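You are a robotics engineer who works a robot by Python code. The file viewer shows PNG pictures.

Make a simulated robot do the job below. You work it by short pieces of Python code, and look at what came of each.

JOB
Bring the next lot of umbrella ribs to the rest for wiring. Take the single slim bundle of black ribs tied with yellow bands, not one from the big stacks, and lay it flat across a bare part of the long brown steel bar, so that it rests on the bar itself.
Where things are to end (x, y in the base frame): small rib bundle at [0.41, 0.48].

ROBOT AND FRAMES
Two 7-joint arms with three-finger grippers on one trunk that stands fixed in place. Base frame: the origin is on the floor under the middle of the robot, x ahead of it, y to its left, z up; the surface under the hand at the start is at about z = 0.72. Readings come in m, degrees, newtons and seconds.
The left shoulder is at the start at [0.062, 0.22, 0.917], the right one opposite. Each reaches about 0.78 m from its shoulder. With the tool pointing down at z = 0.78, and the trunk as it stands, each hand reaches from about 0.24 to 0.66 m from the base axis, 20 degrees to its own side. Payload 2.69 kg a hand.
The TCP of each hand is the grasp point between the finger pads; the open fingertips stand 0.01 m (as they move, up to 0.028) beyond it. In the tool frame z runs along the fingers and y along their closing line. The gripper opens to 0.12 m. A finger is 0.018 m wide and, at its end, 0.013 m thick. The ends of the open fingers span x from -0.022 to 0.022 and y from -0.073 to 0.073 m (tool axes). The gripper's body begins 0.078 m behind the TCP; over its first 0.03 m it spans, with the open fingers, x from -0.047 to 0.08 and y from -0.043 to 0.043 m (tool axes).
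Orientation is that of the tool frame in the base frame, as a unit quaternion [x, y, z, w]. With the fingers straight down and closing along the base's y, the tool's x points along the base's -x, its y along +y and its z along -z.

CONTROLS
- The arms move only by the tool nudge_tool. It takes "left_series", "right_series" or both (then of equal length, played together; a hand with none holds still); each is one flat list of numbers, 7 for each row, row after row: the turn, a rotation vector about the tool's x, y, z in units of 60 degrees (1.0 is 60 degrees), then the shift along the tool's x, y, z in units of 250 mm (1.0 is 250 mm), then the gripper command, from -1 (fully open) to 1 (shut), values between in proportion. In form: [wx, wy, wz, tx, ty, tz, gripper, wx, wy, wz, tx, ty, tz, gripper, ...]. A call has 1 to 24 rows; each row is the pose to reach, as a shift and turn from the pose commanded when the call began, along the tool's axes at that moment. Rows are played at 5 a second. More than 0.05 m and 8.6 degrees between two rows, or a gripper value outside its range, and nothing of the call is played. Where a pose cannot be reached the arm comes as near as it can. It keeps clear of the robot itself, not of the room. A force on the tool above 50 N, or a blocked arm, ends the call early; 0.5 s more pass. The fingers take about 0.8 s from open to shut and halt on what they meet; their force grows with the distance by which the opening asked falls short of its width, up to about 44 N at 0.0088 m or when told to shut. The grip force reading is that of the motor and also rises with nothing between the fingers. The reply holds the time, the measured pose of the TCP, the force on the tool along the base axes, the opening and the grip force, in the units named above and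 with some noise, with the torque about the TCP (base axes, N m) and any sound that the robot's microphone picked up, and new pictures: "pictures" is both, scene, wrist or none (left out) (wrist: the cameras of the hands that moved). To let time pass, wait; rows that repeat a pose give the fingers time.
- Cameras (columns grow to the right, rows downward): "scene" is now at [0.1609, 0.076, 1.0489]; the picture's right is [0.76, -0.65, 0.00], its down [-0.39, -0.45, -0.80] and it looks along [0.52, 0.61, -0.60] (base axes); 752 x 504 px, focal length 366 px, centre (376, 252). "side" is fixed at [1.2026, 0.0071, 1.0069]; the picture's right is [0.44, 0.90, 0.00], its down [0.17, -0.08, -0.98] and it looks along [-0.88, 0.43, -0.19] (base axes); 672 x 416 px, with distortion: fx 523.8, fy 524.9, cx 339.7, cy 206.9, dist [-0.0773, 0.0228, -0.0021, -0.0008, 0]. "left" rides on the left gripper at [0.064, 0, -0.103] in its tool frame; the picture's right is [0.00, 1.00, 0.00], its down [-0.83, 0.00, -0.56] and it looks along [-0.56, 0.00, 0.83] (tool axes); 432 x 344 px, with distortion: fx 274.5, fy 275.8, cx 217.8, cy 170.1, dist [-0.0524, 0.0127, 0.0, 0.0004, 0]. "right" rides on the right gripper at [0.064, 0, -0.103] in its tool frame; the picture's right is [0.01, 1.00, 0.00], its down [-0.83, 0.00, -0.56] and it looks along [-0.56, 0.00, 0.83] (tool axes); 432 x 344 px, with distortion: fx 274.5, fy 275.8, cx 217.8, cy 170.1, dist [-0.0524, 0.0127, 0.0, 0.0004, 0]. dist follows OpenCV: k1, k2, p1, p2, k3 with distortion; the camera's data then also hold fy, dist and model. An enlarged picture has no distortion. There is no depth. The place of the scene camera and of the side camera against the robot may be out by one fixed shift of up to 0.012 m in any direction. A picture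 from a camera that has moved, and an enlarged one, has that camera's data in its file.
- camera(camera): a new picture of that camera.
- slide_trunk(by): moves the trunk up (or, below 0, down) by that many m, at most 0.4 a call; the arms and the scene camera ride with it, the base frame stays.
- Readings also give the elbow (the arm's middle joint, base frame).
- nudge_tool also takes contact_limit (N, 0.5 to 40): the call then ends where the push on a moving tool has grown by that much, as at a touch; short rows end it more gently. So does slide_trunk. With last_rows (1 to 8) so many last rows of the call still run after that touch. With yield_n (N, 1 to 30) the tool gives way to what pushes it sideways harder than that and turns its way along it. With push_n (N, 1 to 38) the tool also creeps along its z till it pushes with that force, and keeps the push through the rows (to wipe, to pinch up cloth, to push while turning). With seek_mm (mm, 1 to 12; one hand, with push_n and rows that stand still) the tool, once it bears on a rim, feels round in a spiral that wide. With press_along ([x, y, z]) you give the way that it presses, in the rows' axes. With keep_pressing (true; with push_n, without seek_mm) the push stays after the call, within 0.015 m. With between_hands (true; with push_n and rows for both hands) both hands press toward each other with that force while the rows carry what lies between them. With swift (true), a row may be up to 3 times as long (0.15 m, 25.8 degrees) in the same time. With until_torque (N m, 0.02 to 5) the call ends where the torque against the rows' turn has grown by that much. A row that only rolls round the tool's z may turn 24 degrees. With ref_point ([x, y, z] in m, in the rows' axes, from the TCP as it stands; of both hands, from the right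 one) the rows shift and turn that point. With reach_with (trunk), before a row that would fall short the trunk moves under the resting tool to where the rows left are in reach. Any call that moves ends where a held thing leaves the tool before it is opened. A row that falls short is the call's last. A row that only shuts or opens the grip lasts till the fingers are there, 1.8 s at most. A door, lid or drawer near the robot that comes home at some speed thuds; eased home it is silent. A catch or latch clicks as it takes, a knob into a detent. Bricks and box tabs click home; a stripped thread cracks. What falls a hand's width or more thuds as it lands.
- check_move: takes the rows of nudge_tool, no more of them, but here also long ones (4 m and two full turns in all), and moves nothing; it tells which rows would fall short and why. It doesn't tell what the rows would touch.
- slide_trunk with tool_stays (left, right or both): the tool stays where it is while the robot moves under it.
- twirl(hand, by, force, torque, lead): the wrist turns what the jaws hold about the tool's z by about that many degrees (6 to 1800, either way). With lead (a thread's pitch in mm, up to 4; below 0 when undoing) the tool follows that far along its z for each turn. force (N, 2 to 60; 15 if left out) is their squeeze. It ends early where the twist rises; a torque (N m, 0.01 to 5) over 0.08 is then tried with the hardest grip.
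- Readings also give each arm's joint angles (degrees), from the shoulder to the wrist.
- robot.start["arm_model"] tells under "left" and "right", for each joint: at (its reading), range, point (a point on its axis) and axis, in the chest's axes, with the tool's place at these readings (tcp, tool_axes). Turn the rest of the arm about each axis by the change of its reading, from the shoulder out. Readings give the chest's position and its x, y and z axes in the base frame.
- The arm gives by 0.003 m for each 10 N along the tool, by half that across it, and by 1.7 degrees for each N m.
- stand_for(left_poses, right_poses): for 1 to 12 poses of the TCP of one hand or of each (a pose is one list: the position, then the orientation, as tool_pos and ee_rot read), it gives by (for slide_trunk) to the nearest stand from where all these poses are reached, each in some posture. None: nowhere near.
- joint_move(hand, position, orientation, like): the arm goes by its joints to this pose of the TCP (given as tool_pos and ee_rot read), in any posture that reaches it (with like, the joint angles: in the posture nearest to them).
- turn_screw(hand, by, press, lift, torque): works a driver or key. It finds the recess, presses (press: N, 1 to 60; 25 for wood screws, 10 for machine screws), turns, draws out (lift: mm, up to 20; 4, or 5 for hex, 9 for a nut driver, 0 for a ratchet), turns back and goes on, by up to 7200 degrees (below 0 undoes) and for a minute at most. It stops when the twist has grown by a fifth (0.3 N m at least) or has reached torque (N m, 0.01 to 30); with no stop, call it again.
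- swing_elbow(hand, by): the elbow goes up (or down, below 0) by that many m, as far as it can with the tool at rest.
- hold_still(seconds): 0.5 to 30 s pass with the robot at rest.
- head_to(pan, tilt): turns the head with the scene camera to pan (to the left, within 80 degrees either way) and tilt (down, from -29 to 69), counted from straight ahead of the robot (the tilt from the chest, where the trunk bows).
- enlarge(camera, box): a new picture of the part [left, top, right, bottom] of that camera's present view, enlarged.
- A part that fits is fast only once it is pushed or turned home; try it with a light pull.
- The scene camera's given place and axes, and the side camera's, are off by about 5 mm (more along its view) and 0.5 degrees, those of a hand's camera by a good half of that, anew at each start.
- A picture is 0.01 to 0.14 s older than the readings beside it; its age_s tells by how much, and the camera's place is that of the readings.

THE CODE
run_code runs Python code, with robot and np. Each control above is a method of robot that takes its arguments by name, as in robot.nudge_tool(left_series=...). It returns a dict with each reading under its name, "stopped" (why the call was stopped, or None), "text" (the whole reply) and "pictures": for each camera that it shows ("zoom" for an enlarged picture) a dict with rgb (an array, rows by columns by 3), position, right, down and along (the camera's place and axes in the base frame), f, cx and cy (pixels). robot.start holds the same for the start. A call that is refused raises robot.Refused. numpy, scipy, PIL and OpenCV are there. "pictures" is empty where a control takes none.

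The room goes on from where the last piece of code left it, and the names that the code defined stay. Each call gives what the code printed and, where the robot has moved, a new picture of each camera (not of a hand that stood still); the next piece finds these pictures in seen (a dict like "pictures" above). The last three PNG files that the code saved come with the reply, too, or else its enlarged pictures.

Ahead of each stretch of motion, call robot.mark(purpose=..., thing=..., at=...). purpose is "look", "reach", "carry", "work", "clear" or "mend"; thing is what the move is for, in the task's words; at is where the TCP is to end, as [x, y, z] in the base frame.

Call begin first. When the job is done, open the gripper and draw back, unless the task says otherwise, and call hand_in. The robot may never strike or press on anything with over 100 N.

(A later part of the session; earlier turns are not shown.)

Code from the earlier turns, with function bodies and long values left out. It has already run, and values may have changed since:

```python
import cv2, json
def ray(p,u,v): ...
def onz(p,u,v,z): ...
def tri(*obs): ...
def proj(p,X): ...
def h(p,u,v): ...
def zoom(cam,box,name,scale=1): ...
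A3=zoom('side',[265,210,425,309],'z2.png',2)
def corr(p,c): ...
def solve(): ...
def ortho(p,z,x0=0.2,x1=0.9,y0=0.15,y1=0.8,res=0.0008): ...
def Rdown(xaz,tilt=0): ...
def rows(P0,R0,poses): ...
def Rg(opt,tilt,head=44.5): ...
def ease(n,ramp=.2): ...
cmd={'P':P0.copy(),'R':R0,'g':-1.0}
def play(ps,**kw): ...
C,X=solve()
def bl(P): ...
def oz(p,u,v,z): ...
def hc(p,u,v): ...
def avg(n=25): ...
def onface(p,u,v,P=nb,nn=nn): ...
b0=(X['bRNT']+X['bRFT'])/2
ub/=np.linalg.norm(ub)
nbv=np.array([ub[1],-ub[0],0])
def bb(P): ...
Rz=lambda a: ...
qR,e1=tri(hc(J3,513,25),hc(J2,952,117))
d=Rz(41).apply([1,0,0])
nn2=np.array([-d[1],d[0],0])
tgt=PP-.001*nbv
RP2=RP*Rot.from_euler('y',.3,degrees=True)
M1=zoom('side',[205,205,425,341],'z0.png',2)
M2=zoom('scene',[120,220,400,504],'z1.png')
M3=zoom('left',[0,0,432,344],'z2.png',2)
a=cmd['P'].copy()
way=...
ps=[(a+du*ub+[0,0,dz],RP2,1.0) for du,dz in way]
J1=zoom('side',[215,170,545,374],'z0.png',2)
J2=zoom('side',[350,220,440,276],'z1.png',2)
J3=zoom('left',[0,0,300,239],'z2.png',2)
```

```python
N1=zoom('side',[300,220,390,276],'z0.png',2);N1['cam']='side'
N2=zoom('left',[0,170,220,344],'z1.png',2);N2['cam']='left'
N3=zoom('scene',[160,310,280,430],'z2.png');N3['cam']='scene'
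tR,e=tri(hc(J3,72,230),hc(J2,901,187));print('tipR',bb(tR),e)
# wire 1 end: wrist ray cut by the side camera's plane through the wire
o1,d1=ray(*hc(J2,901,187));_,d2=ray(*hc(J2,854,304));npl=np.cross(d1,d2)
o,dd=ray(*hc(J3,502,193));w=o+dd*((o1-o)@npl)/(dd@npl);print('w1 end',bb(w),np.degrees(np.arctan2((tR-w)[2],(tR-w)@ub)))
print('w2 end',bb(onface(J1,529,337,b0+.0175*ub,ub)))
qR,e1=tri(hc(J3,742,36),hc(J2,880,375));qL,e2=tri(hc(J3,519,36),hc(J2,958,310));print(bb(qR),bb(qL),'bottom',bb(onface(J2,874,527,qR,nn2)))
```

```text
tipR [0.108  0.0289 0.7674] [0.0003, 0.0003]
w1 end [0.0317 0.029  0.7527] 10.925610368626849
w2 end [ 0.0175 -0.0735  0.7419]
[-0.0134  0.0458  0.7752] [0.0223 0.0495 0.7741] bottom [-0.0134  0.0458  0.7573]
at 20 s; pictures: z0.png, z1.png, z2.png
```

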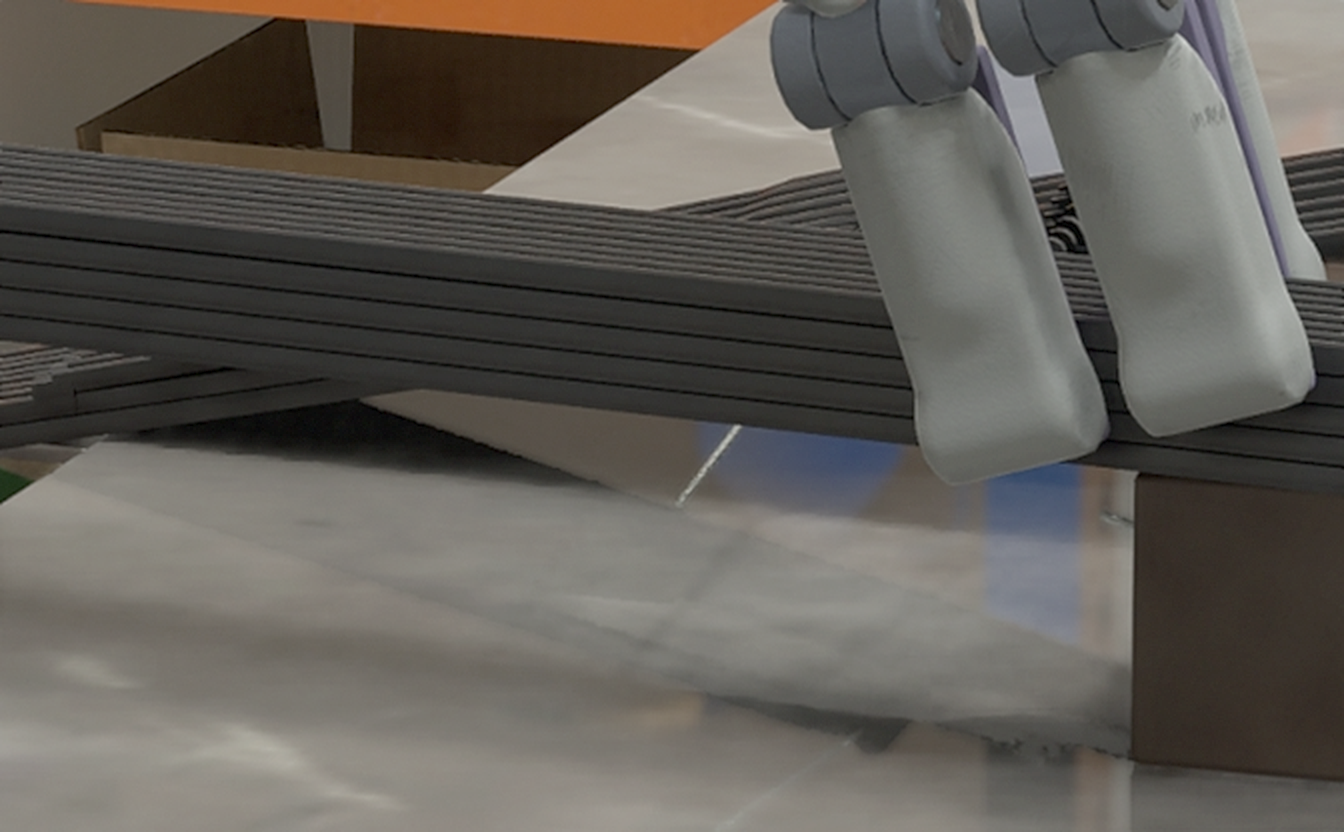

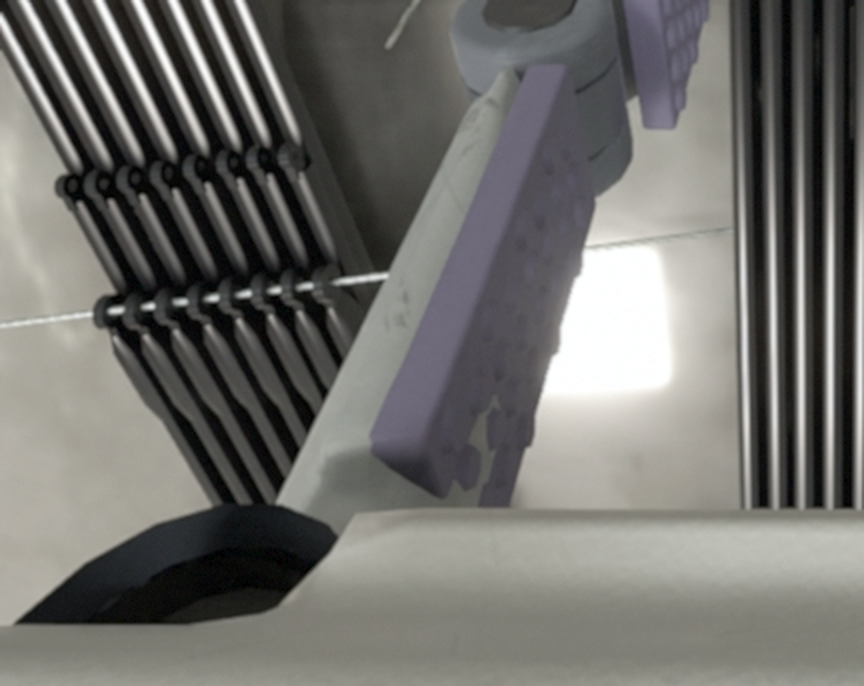

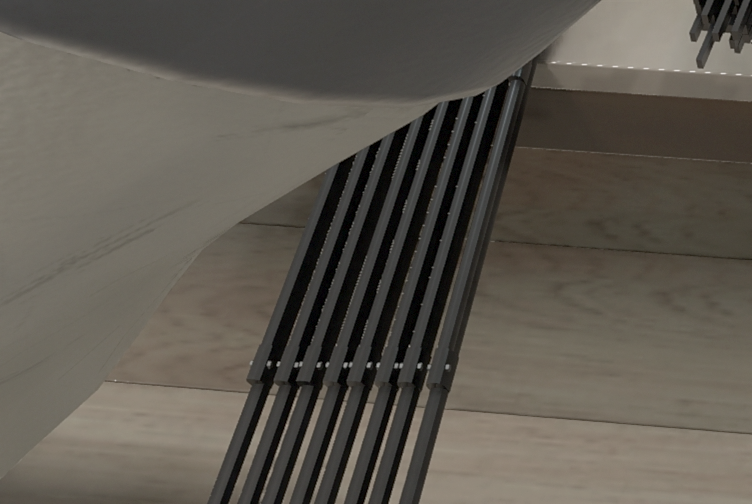

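```python
a=cmd['P'].copy()
way=[(.004,0),(.009,0),(.014,0),(.017,-.0005),(.017,-.0015),(.017,-.0025),(.017,-.0033)]
ps=[(a+du*ub+.001*nbv*du/.017+[0,0,dz],RP2,1.0) for du,dz in way]
robot.mark(purpose='carry',thing='slim bundle of black ribs',at=ps[-1][0].tolist())
r=play(ps,contact_limit=6)
J1=zoom('side',[215,170,545,374],'z0.png',2);J1['cam']='side'
J2=zoom('side',[350,220,440,276],'z1.png',2);J2['cam']='side'
J3=zoom('left',[0,0,300,239],'z2.png',2);J3['cam']='left'
```

```text
time_s: 21.2
left_tool_pos: [0.4144, 0.4552, 0.789]
left_ee_rot: [0.921, 0.353, 0.154, -0.059]
left_force: [0.0, 0.2, -0.8]
left_ft_torque: [0.04, 0.04, 0.01]
left_gripper_width: 0.0345
left_grasp_force: 44.6
left_joint angles: [158.4, -17.3, -66.4, 111.3, -106.3, 55.0, -45.6]
left_elbow: [0.2945, 0.1579, 1.077]
left joints allow a turn about the tool's z of: [130.0, -220.0]
trunk travel left (down, up): [-0.289, 0.149]
chest position: [0.0458, -0.0007, 0.9279]
chest axes: [[0.8531, 0.0, -0.5218], [0.0, 1.0, 0.0], [0.5218, 0.0, 0.8531]]
head pan, tilt: [49.6, 36.6]
at 21 s; pictures: scene, left, side, z0.png, z1.png, z2.png
```

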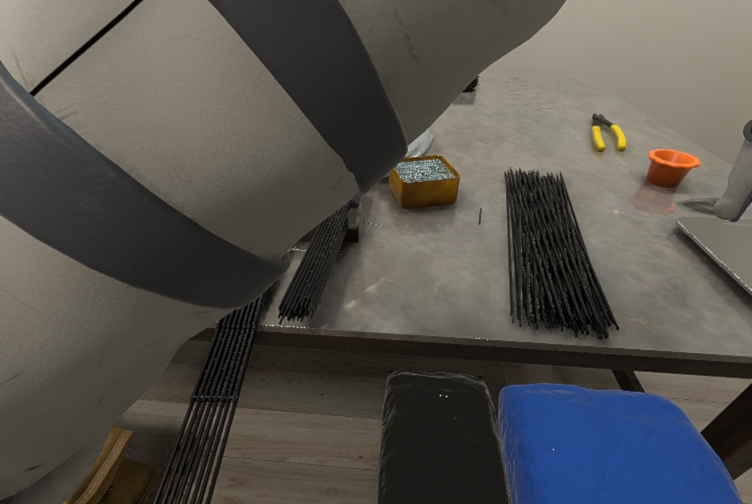

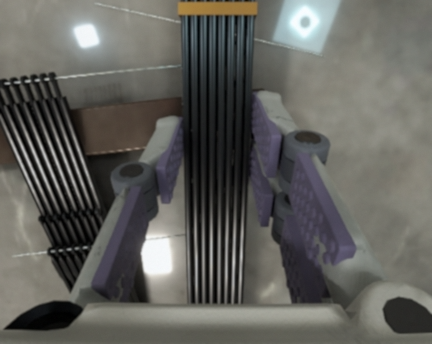

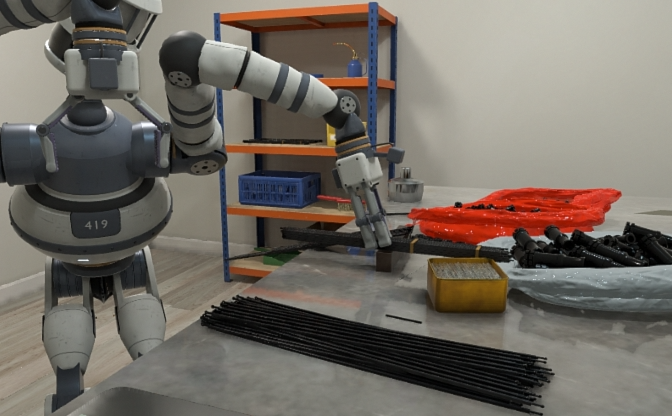

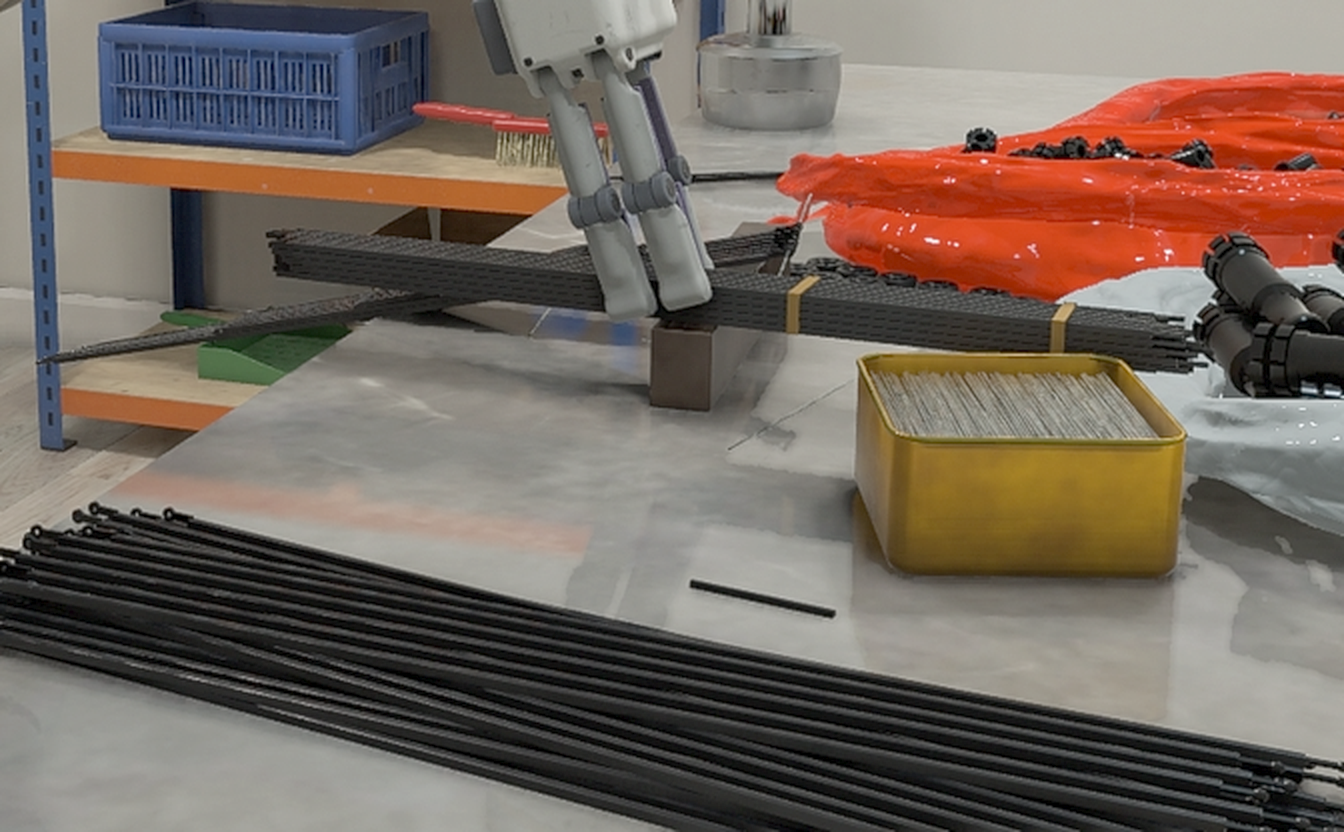

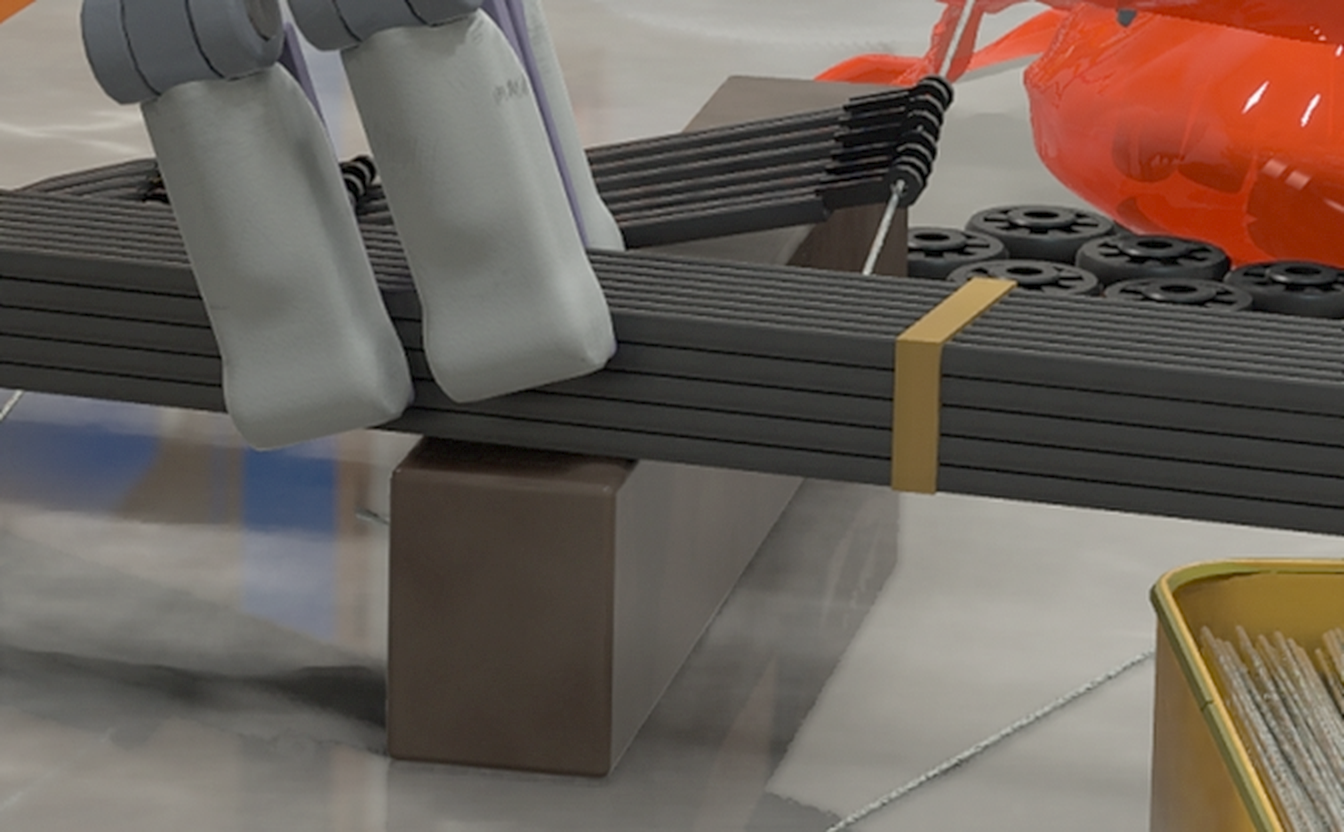

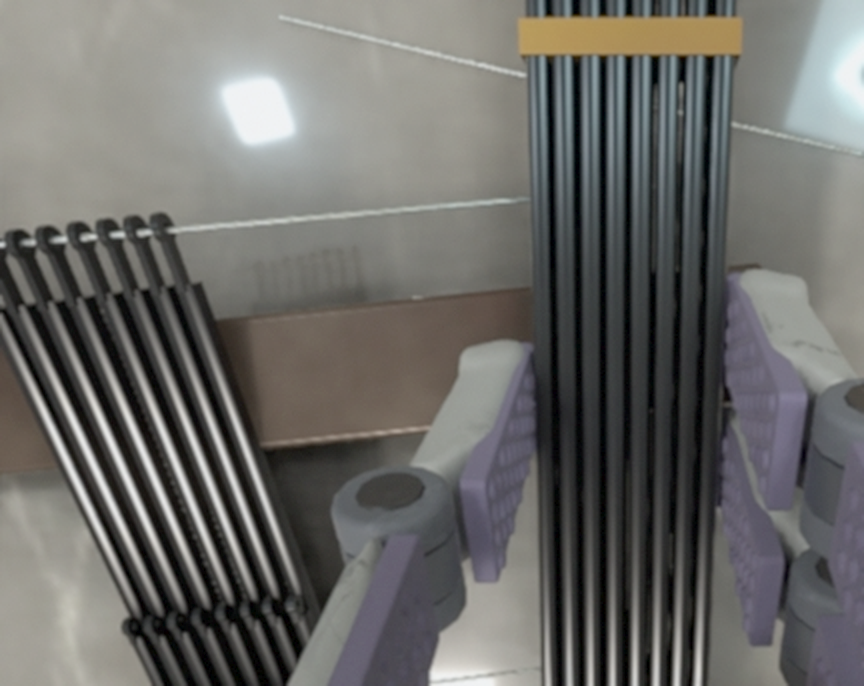

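```python
a=cmd['P'].copy()
end=a+[-.02,.02,.125]
ps=[(a,RP2,.1)]
up=[(a+np.array([0,0,.125])*s+np.array([-.02,.02,0])*max(0,(s-.25)/.75)**1.5,RP2,.1-1.1*max(0,(s-.2)/.8)) for s in np.minimum(ease(8,.35),1)]
up=[(p,R,max(-1,g)) for p,R,g in up]
c=robot.check_move(left_series=rows(cmd['P'],cmd['R'],up))['text'];print(c)
if c.startswith('every'):
    robot.mark(purpose='clear',thing='slim bundle of black ribs',at=end.tolist())
    r=play(ps)
    if r['left_gripper_width']>.048: r=play(up)
    J1=zoom('side',[215,170,545,374],'z0.png',2);J1['cam']='side'
    J2=zoom('side',[350,220,440,276],'z1.png',2);J2['cam']='side'
    J4=zoom('scene',[230,140,470,335],'z2.png');J4['cam']='scene'
```

```text
every row is in reach
time_s: 22.2
left_tool_pos: [0.4156, 0.4566, 0.787]
left_ee_rot: [0.922, 0.353, 0.149, -0.057]
left_force: [1.1, 0.0, -0.3]
left_mean force: [0.23, 0.3, 0.4]
left_ft_torque: [-0.01, -0.01, 0.0]
left_gripper_width: 0.0541
left_grasp_force: 0.1
left_joint angles: [158.2, -17.0, -66.4, 110.9, -106.7, 55.4, -45.2]
left_elbow: [0.2949, 0.1587, 1.0797]
left joints allow a turn about the tool's z of: [130.0, -220.0]
trunk travel left (down, up): [-0.289, 0.149]
chest position: [0.0457, -0.0007, 0.9279]
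chest axes: [[0.8531, 0.0, -0.5217], [0.0, 1.0, 0.0], [0.5217, 0.0, 0.8531]]
head pan, tilt: [49.6, 36.6]
time_s: 24.2
left_tool_pos: [0.3944, 0.4764, 0.9128]
left_ee_rot: [0.921, 0.353, 0.154, -0.059]
left_force: [0.4, 0.3, -1.0]
left_ft_torque: [-0.02, 0.0, 0.03]
left_gripper_width: 0.1196
left_grasp_force: 0.2
left_joint angles: [157.4, -16.4, -90.5, 99.8, -112.9, 80.4, -43.6]
left_elbow: [0.2945, 0.1656, 1.0858]
left joints allow a turn about the tool's z of: [130.0, -220.0]
trunk travel left (down, up): [-0.289, 0.149]
chest position: [0.0459, -0.0007, 0.9275]
chest axes: [[0.8528, 0.0, -0.5222], [0.0, 1.0, 0.0], [0.5222, 0.0, 0.8528]]
head pan, tilt: [49.6, 36.6]
at 25 s; pictures: scene, left, side, z0.png, z1.png, z2.png
```

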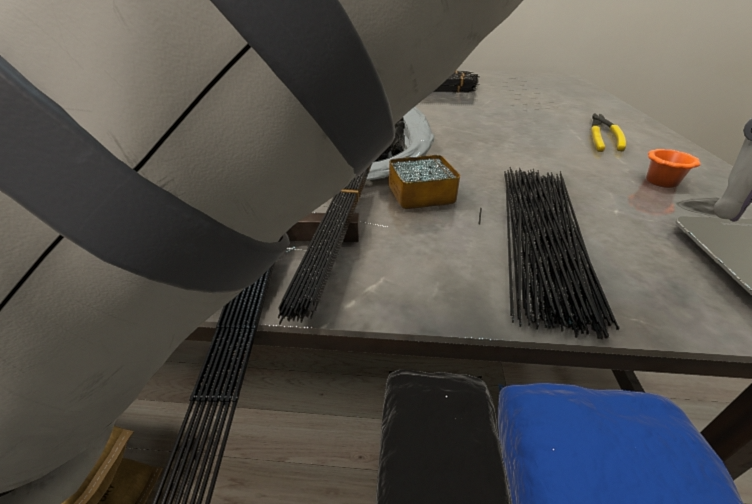

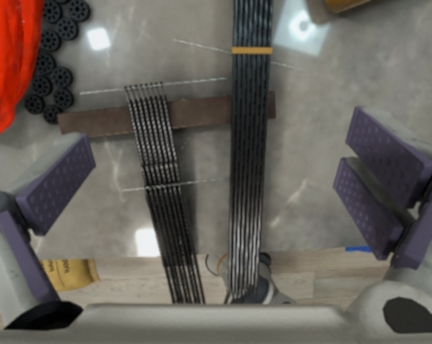

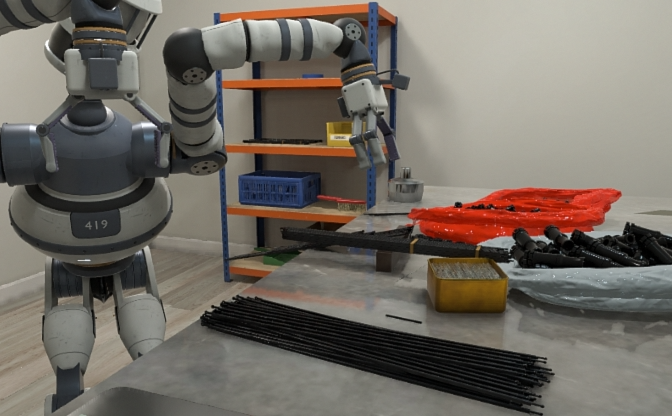

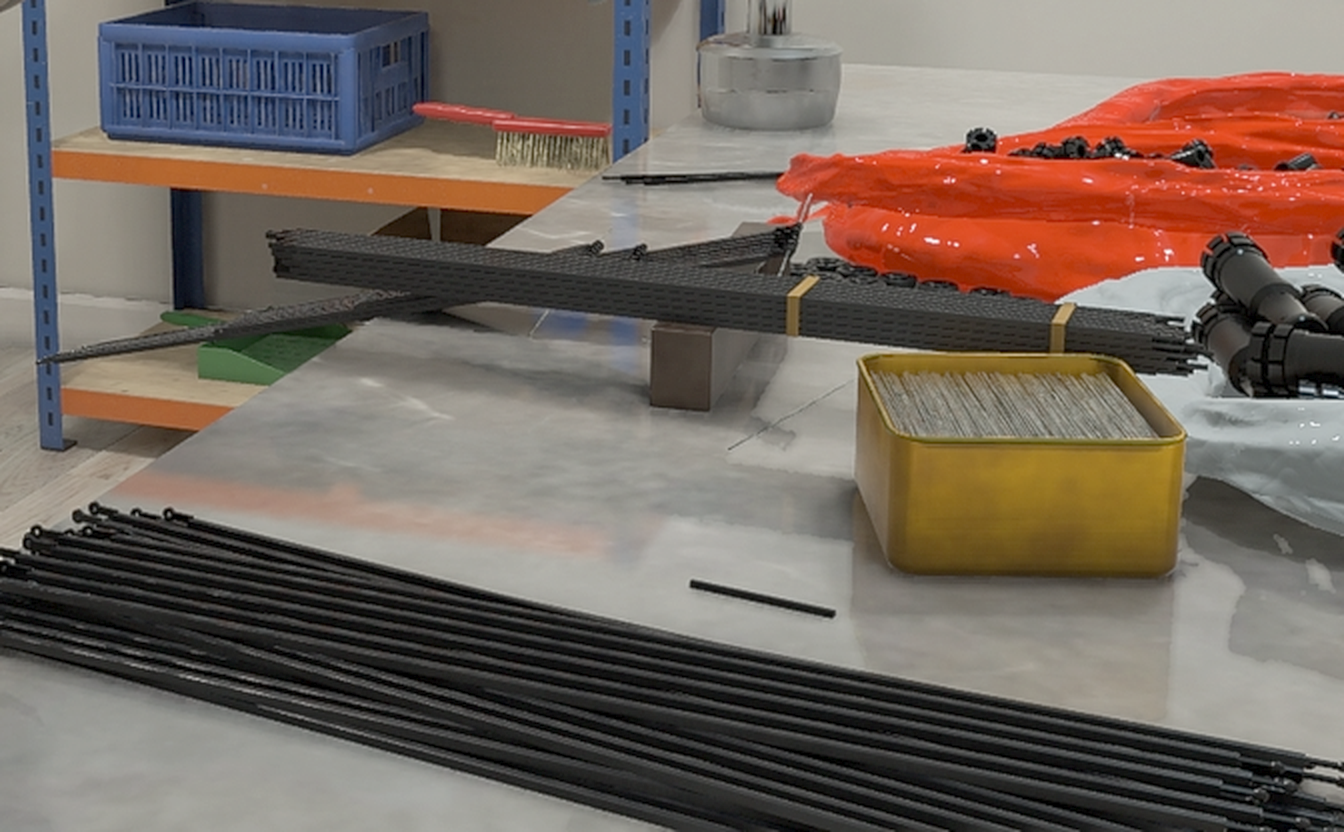

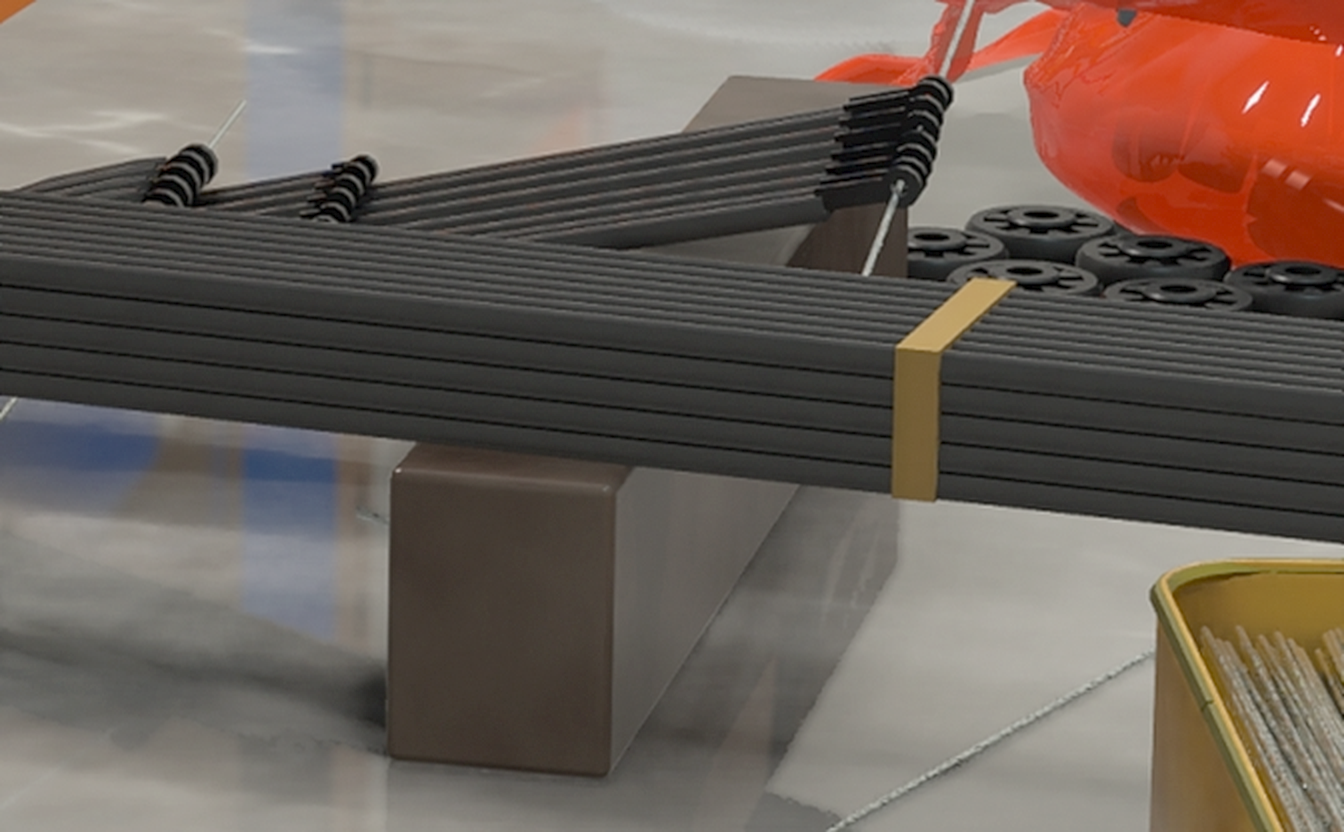

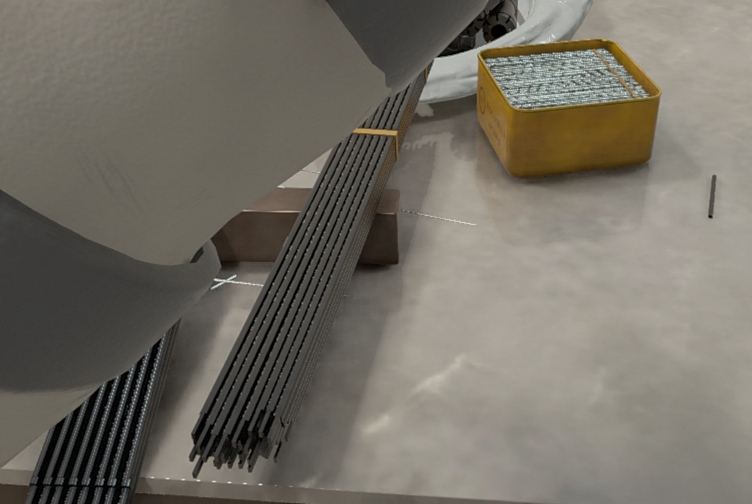

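```python
qR,e1=tri((corr(J4,C),397,133),hc(J2,919,350));print(bb(qR),e1)
W=seen['left'];W['cam']='left'
qR,_=tri((corr(W,C),272,50.5),hc(J2,919,350));qL,_=tri((corr(W,C),232.5,50),hc(J2,995,280))
com=(qR+qL)/2-.0487*d;print('middle',com.round(4),bb(com),'off',np.linalg.norm(com[:2]-[.41,.48]).round(4))
print('ends',bb(onface(J1,300,279,qR,nn2)),bb(onface(J1,1160,374,qR,nn2)))
print(robot.hold_still(seconds=2)['text'].split('\n')[0])
J5=zoom('side',[215,170,545,374],'z0.png',2)
df=np.abs(cv2.GaussianBlur(J5['rgb'],(5,5),0).astype(int)-cv2.GaussianBlur(J1['rgb'],(5,5),0)).max(2);print('changed px',(df>20).sum())
J6=zoom('left',[110,40,300,191],'z1.png',2)
```

```text
[0.0045 0.0476 0.7736] [0.0001, 0.0001]
middle [0.428  0.4688 0.7734] [2.800e-02 5.000e-04 7.734e-01] off 0.0212
ends [ 0.0321 -0.1902  0.7566] [-0.0123  0.1976  0.7574]
time_s: 26.7
changed px 0
at 27 s; pictures: scene, side, z0.png, z1.png
```

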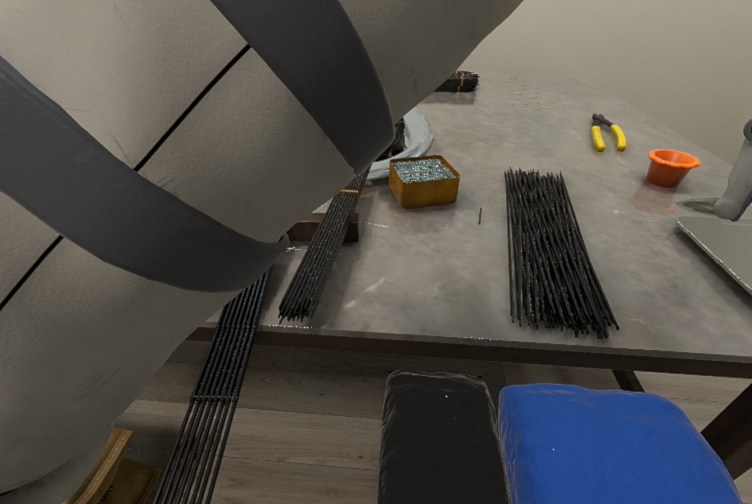

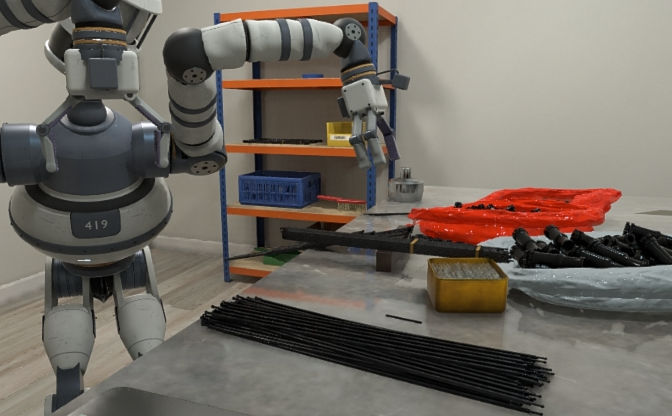

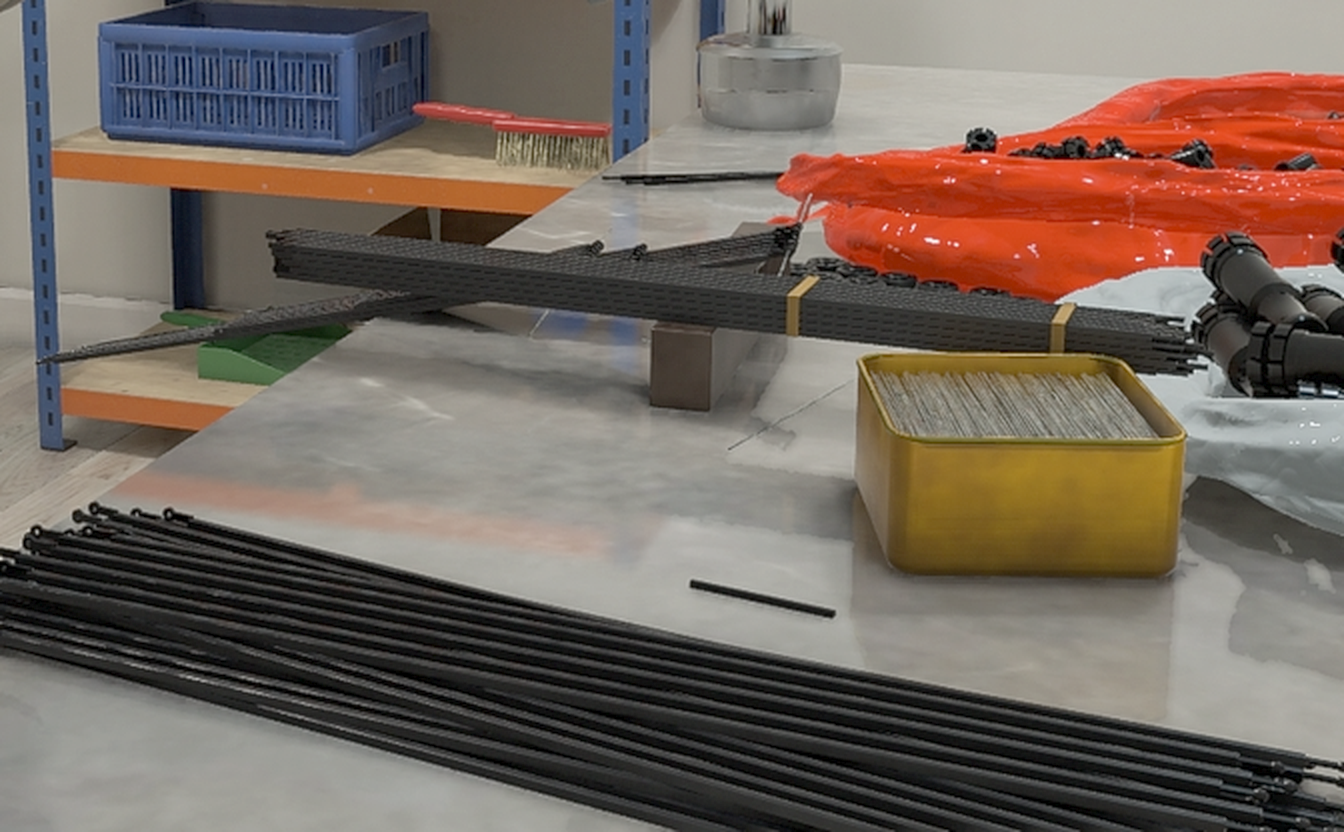

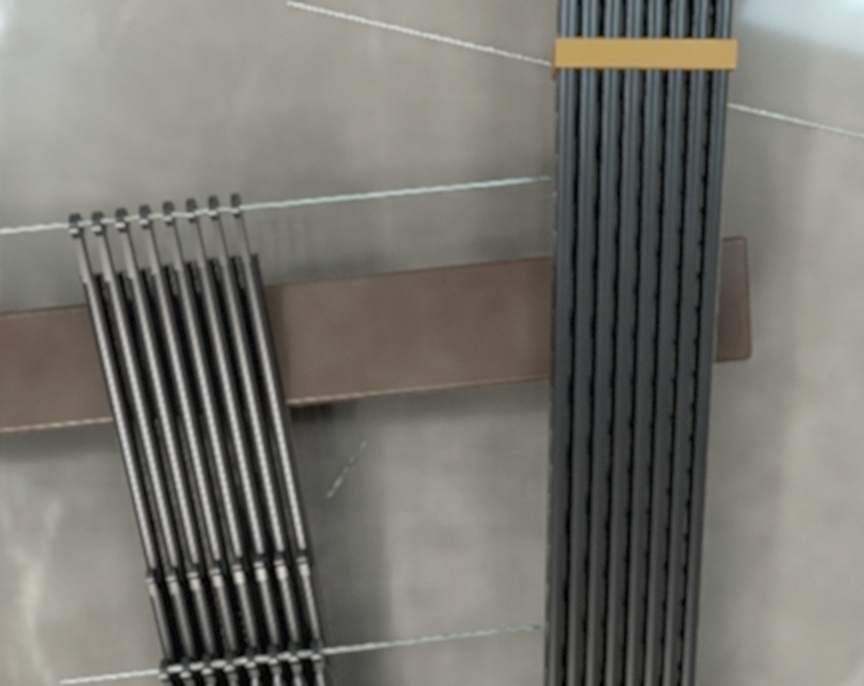

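Request:
hand_in()

```text
Handed in.
```

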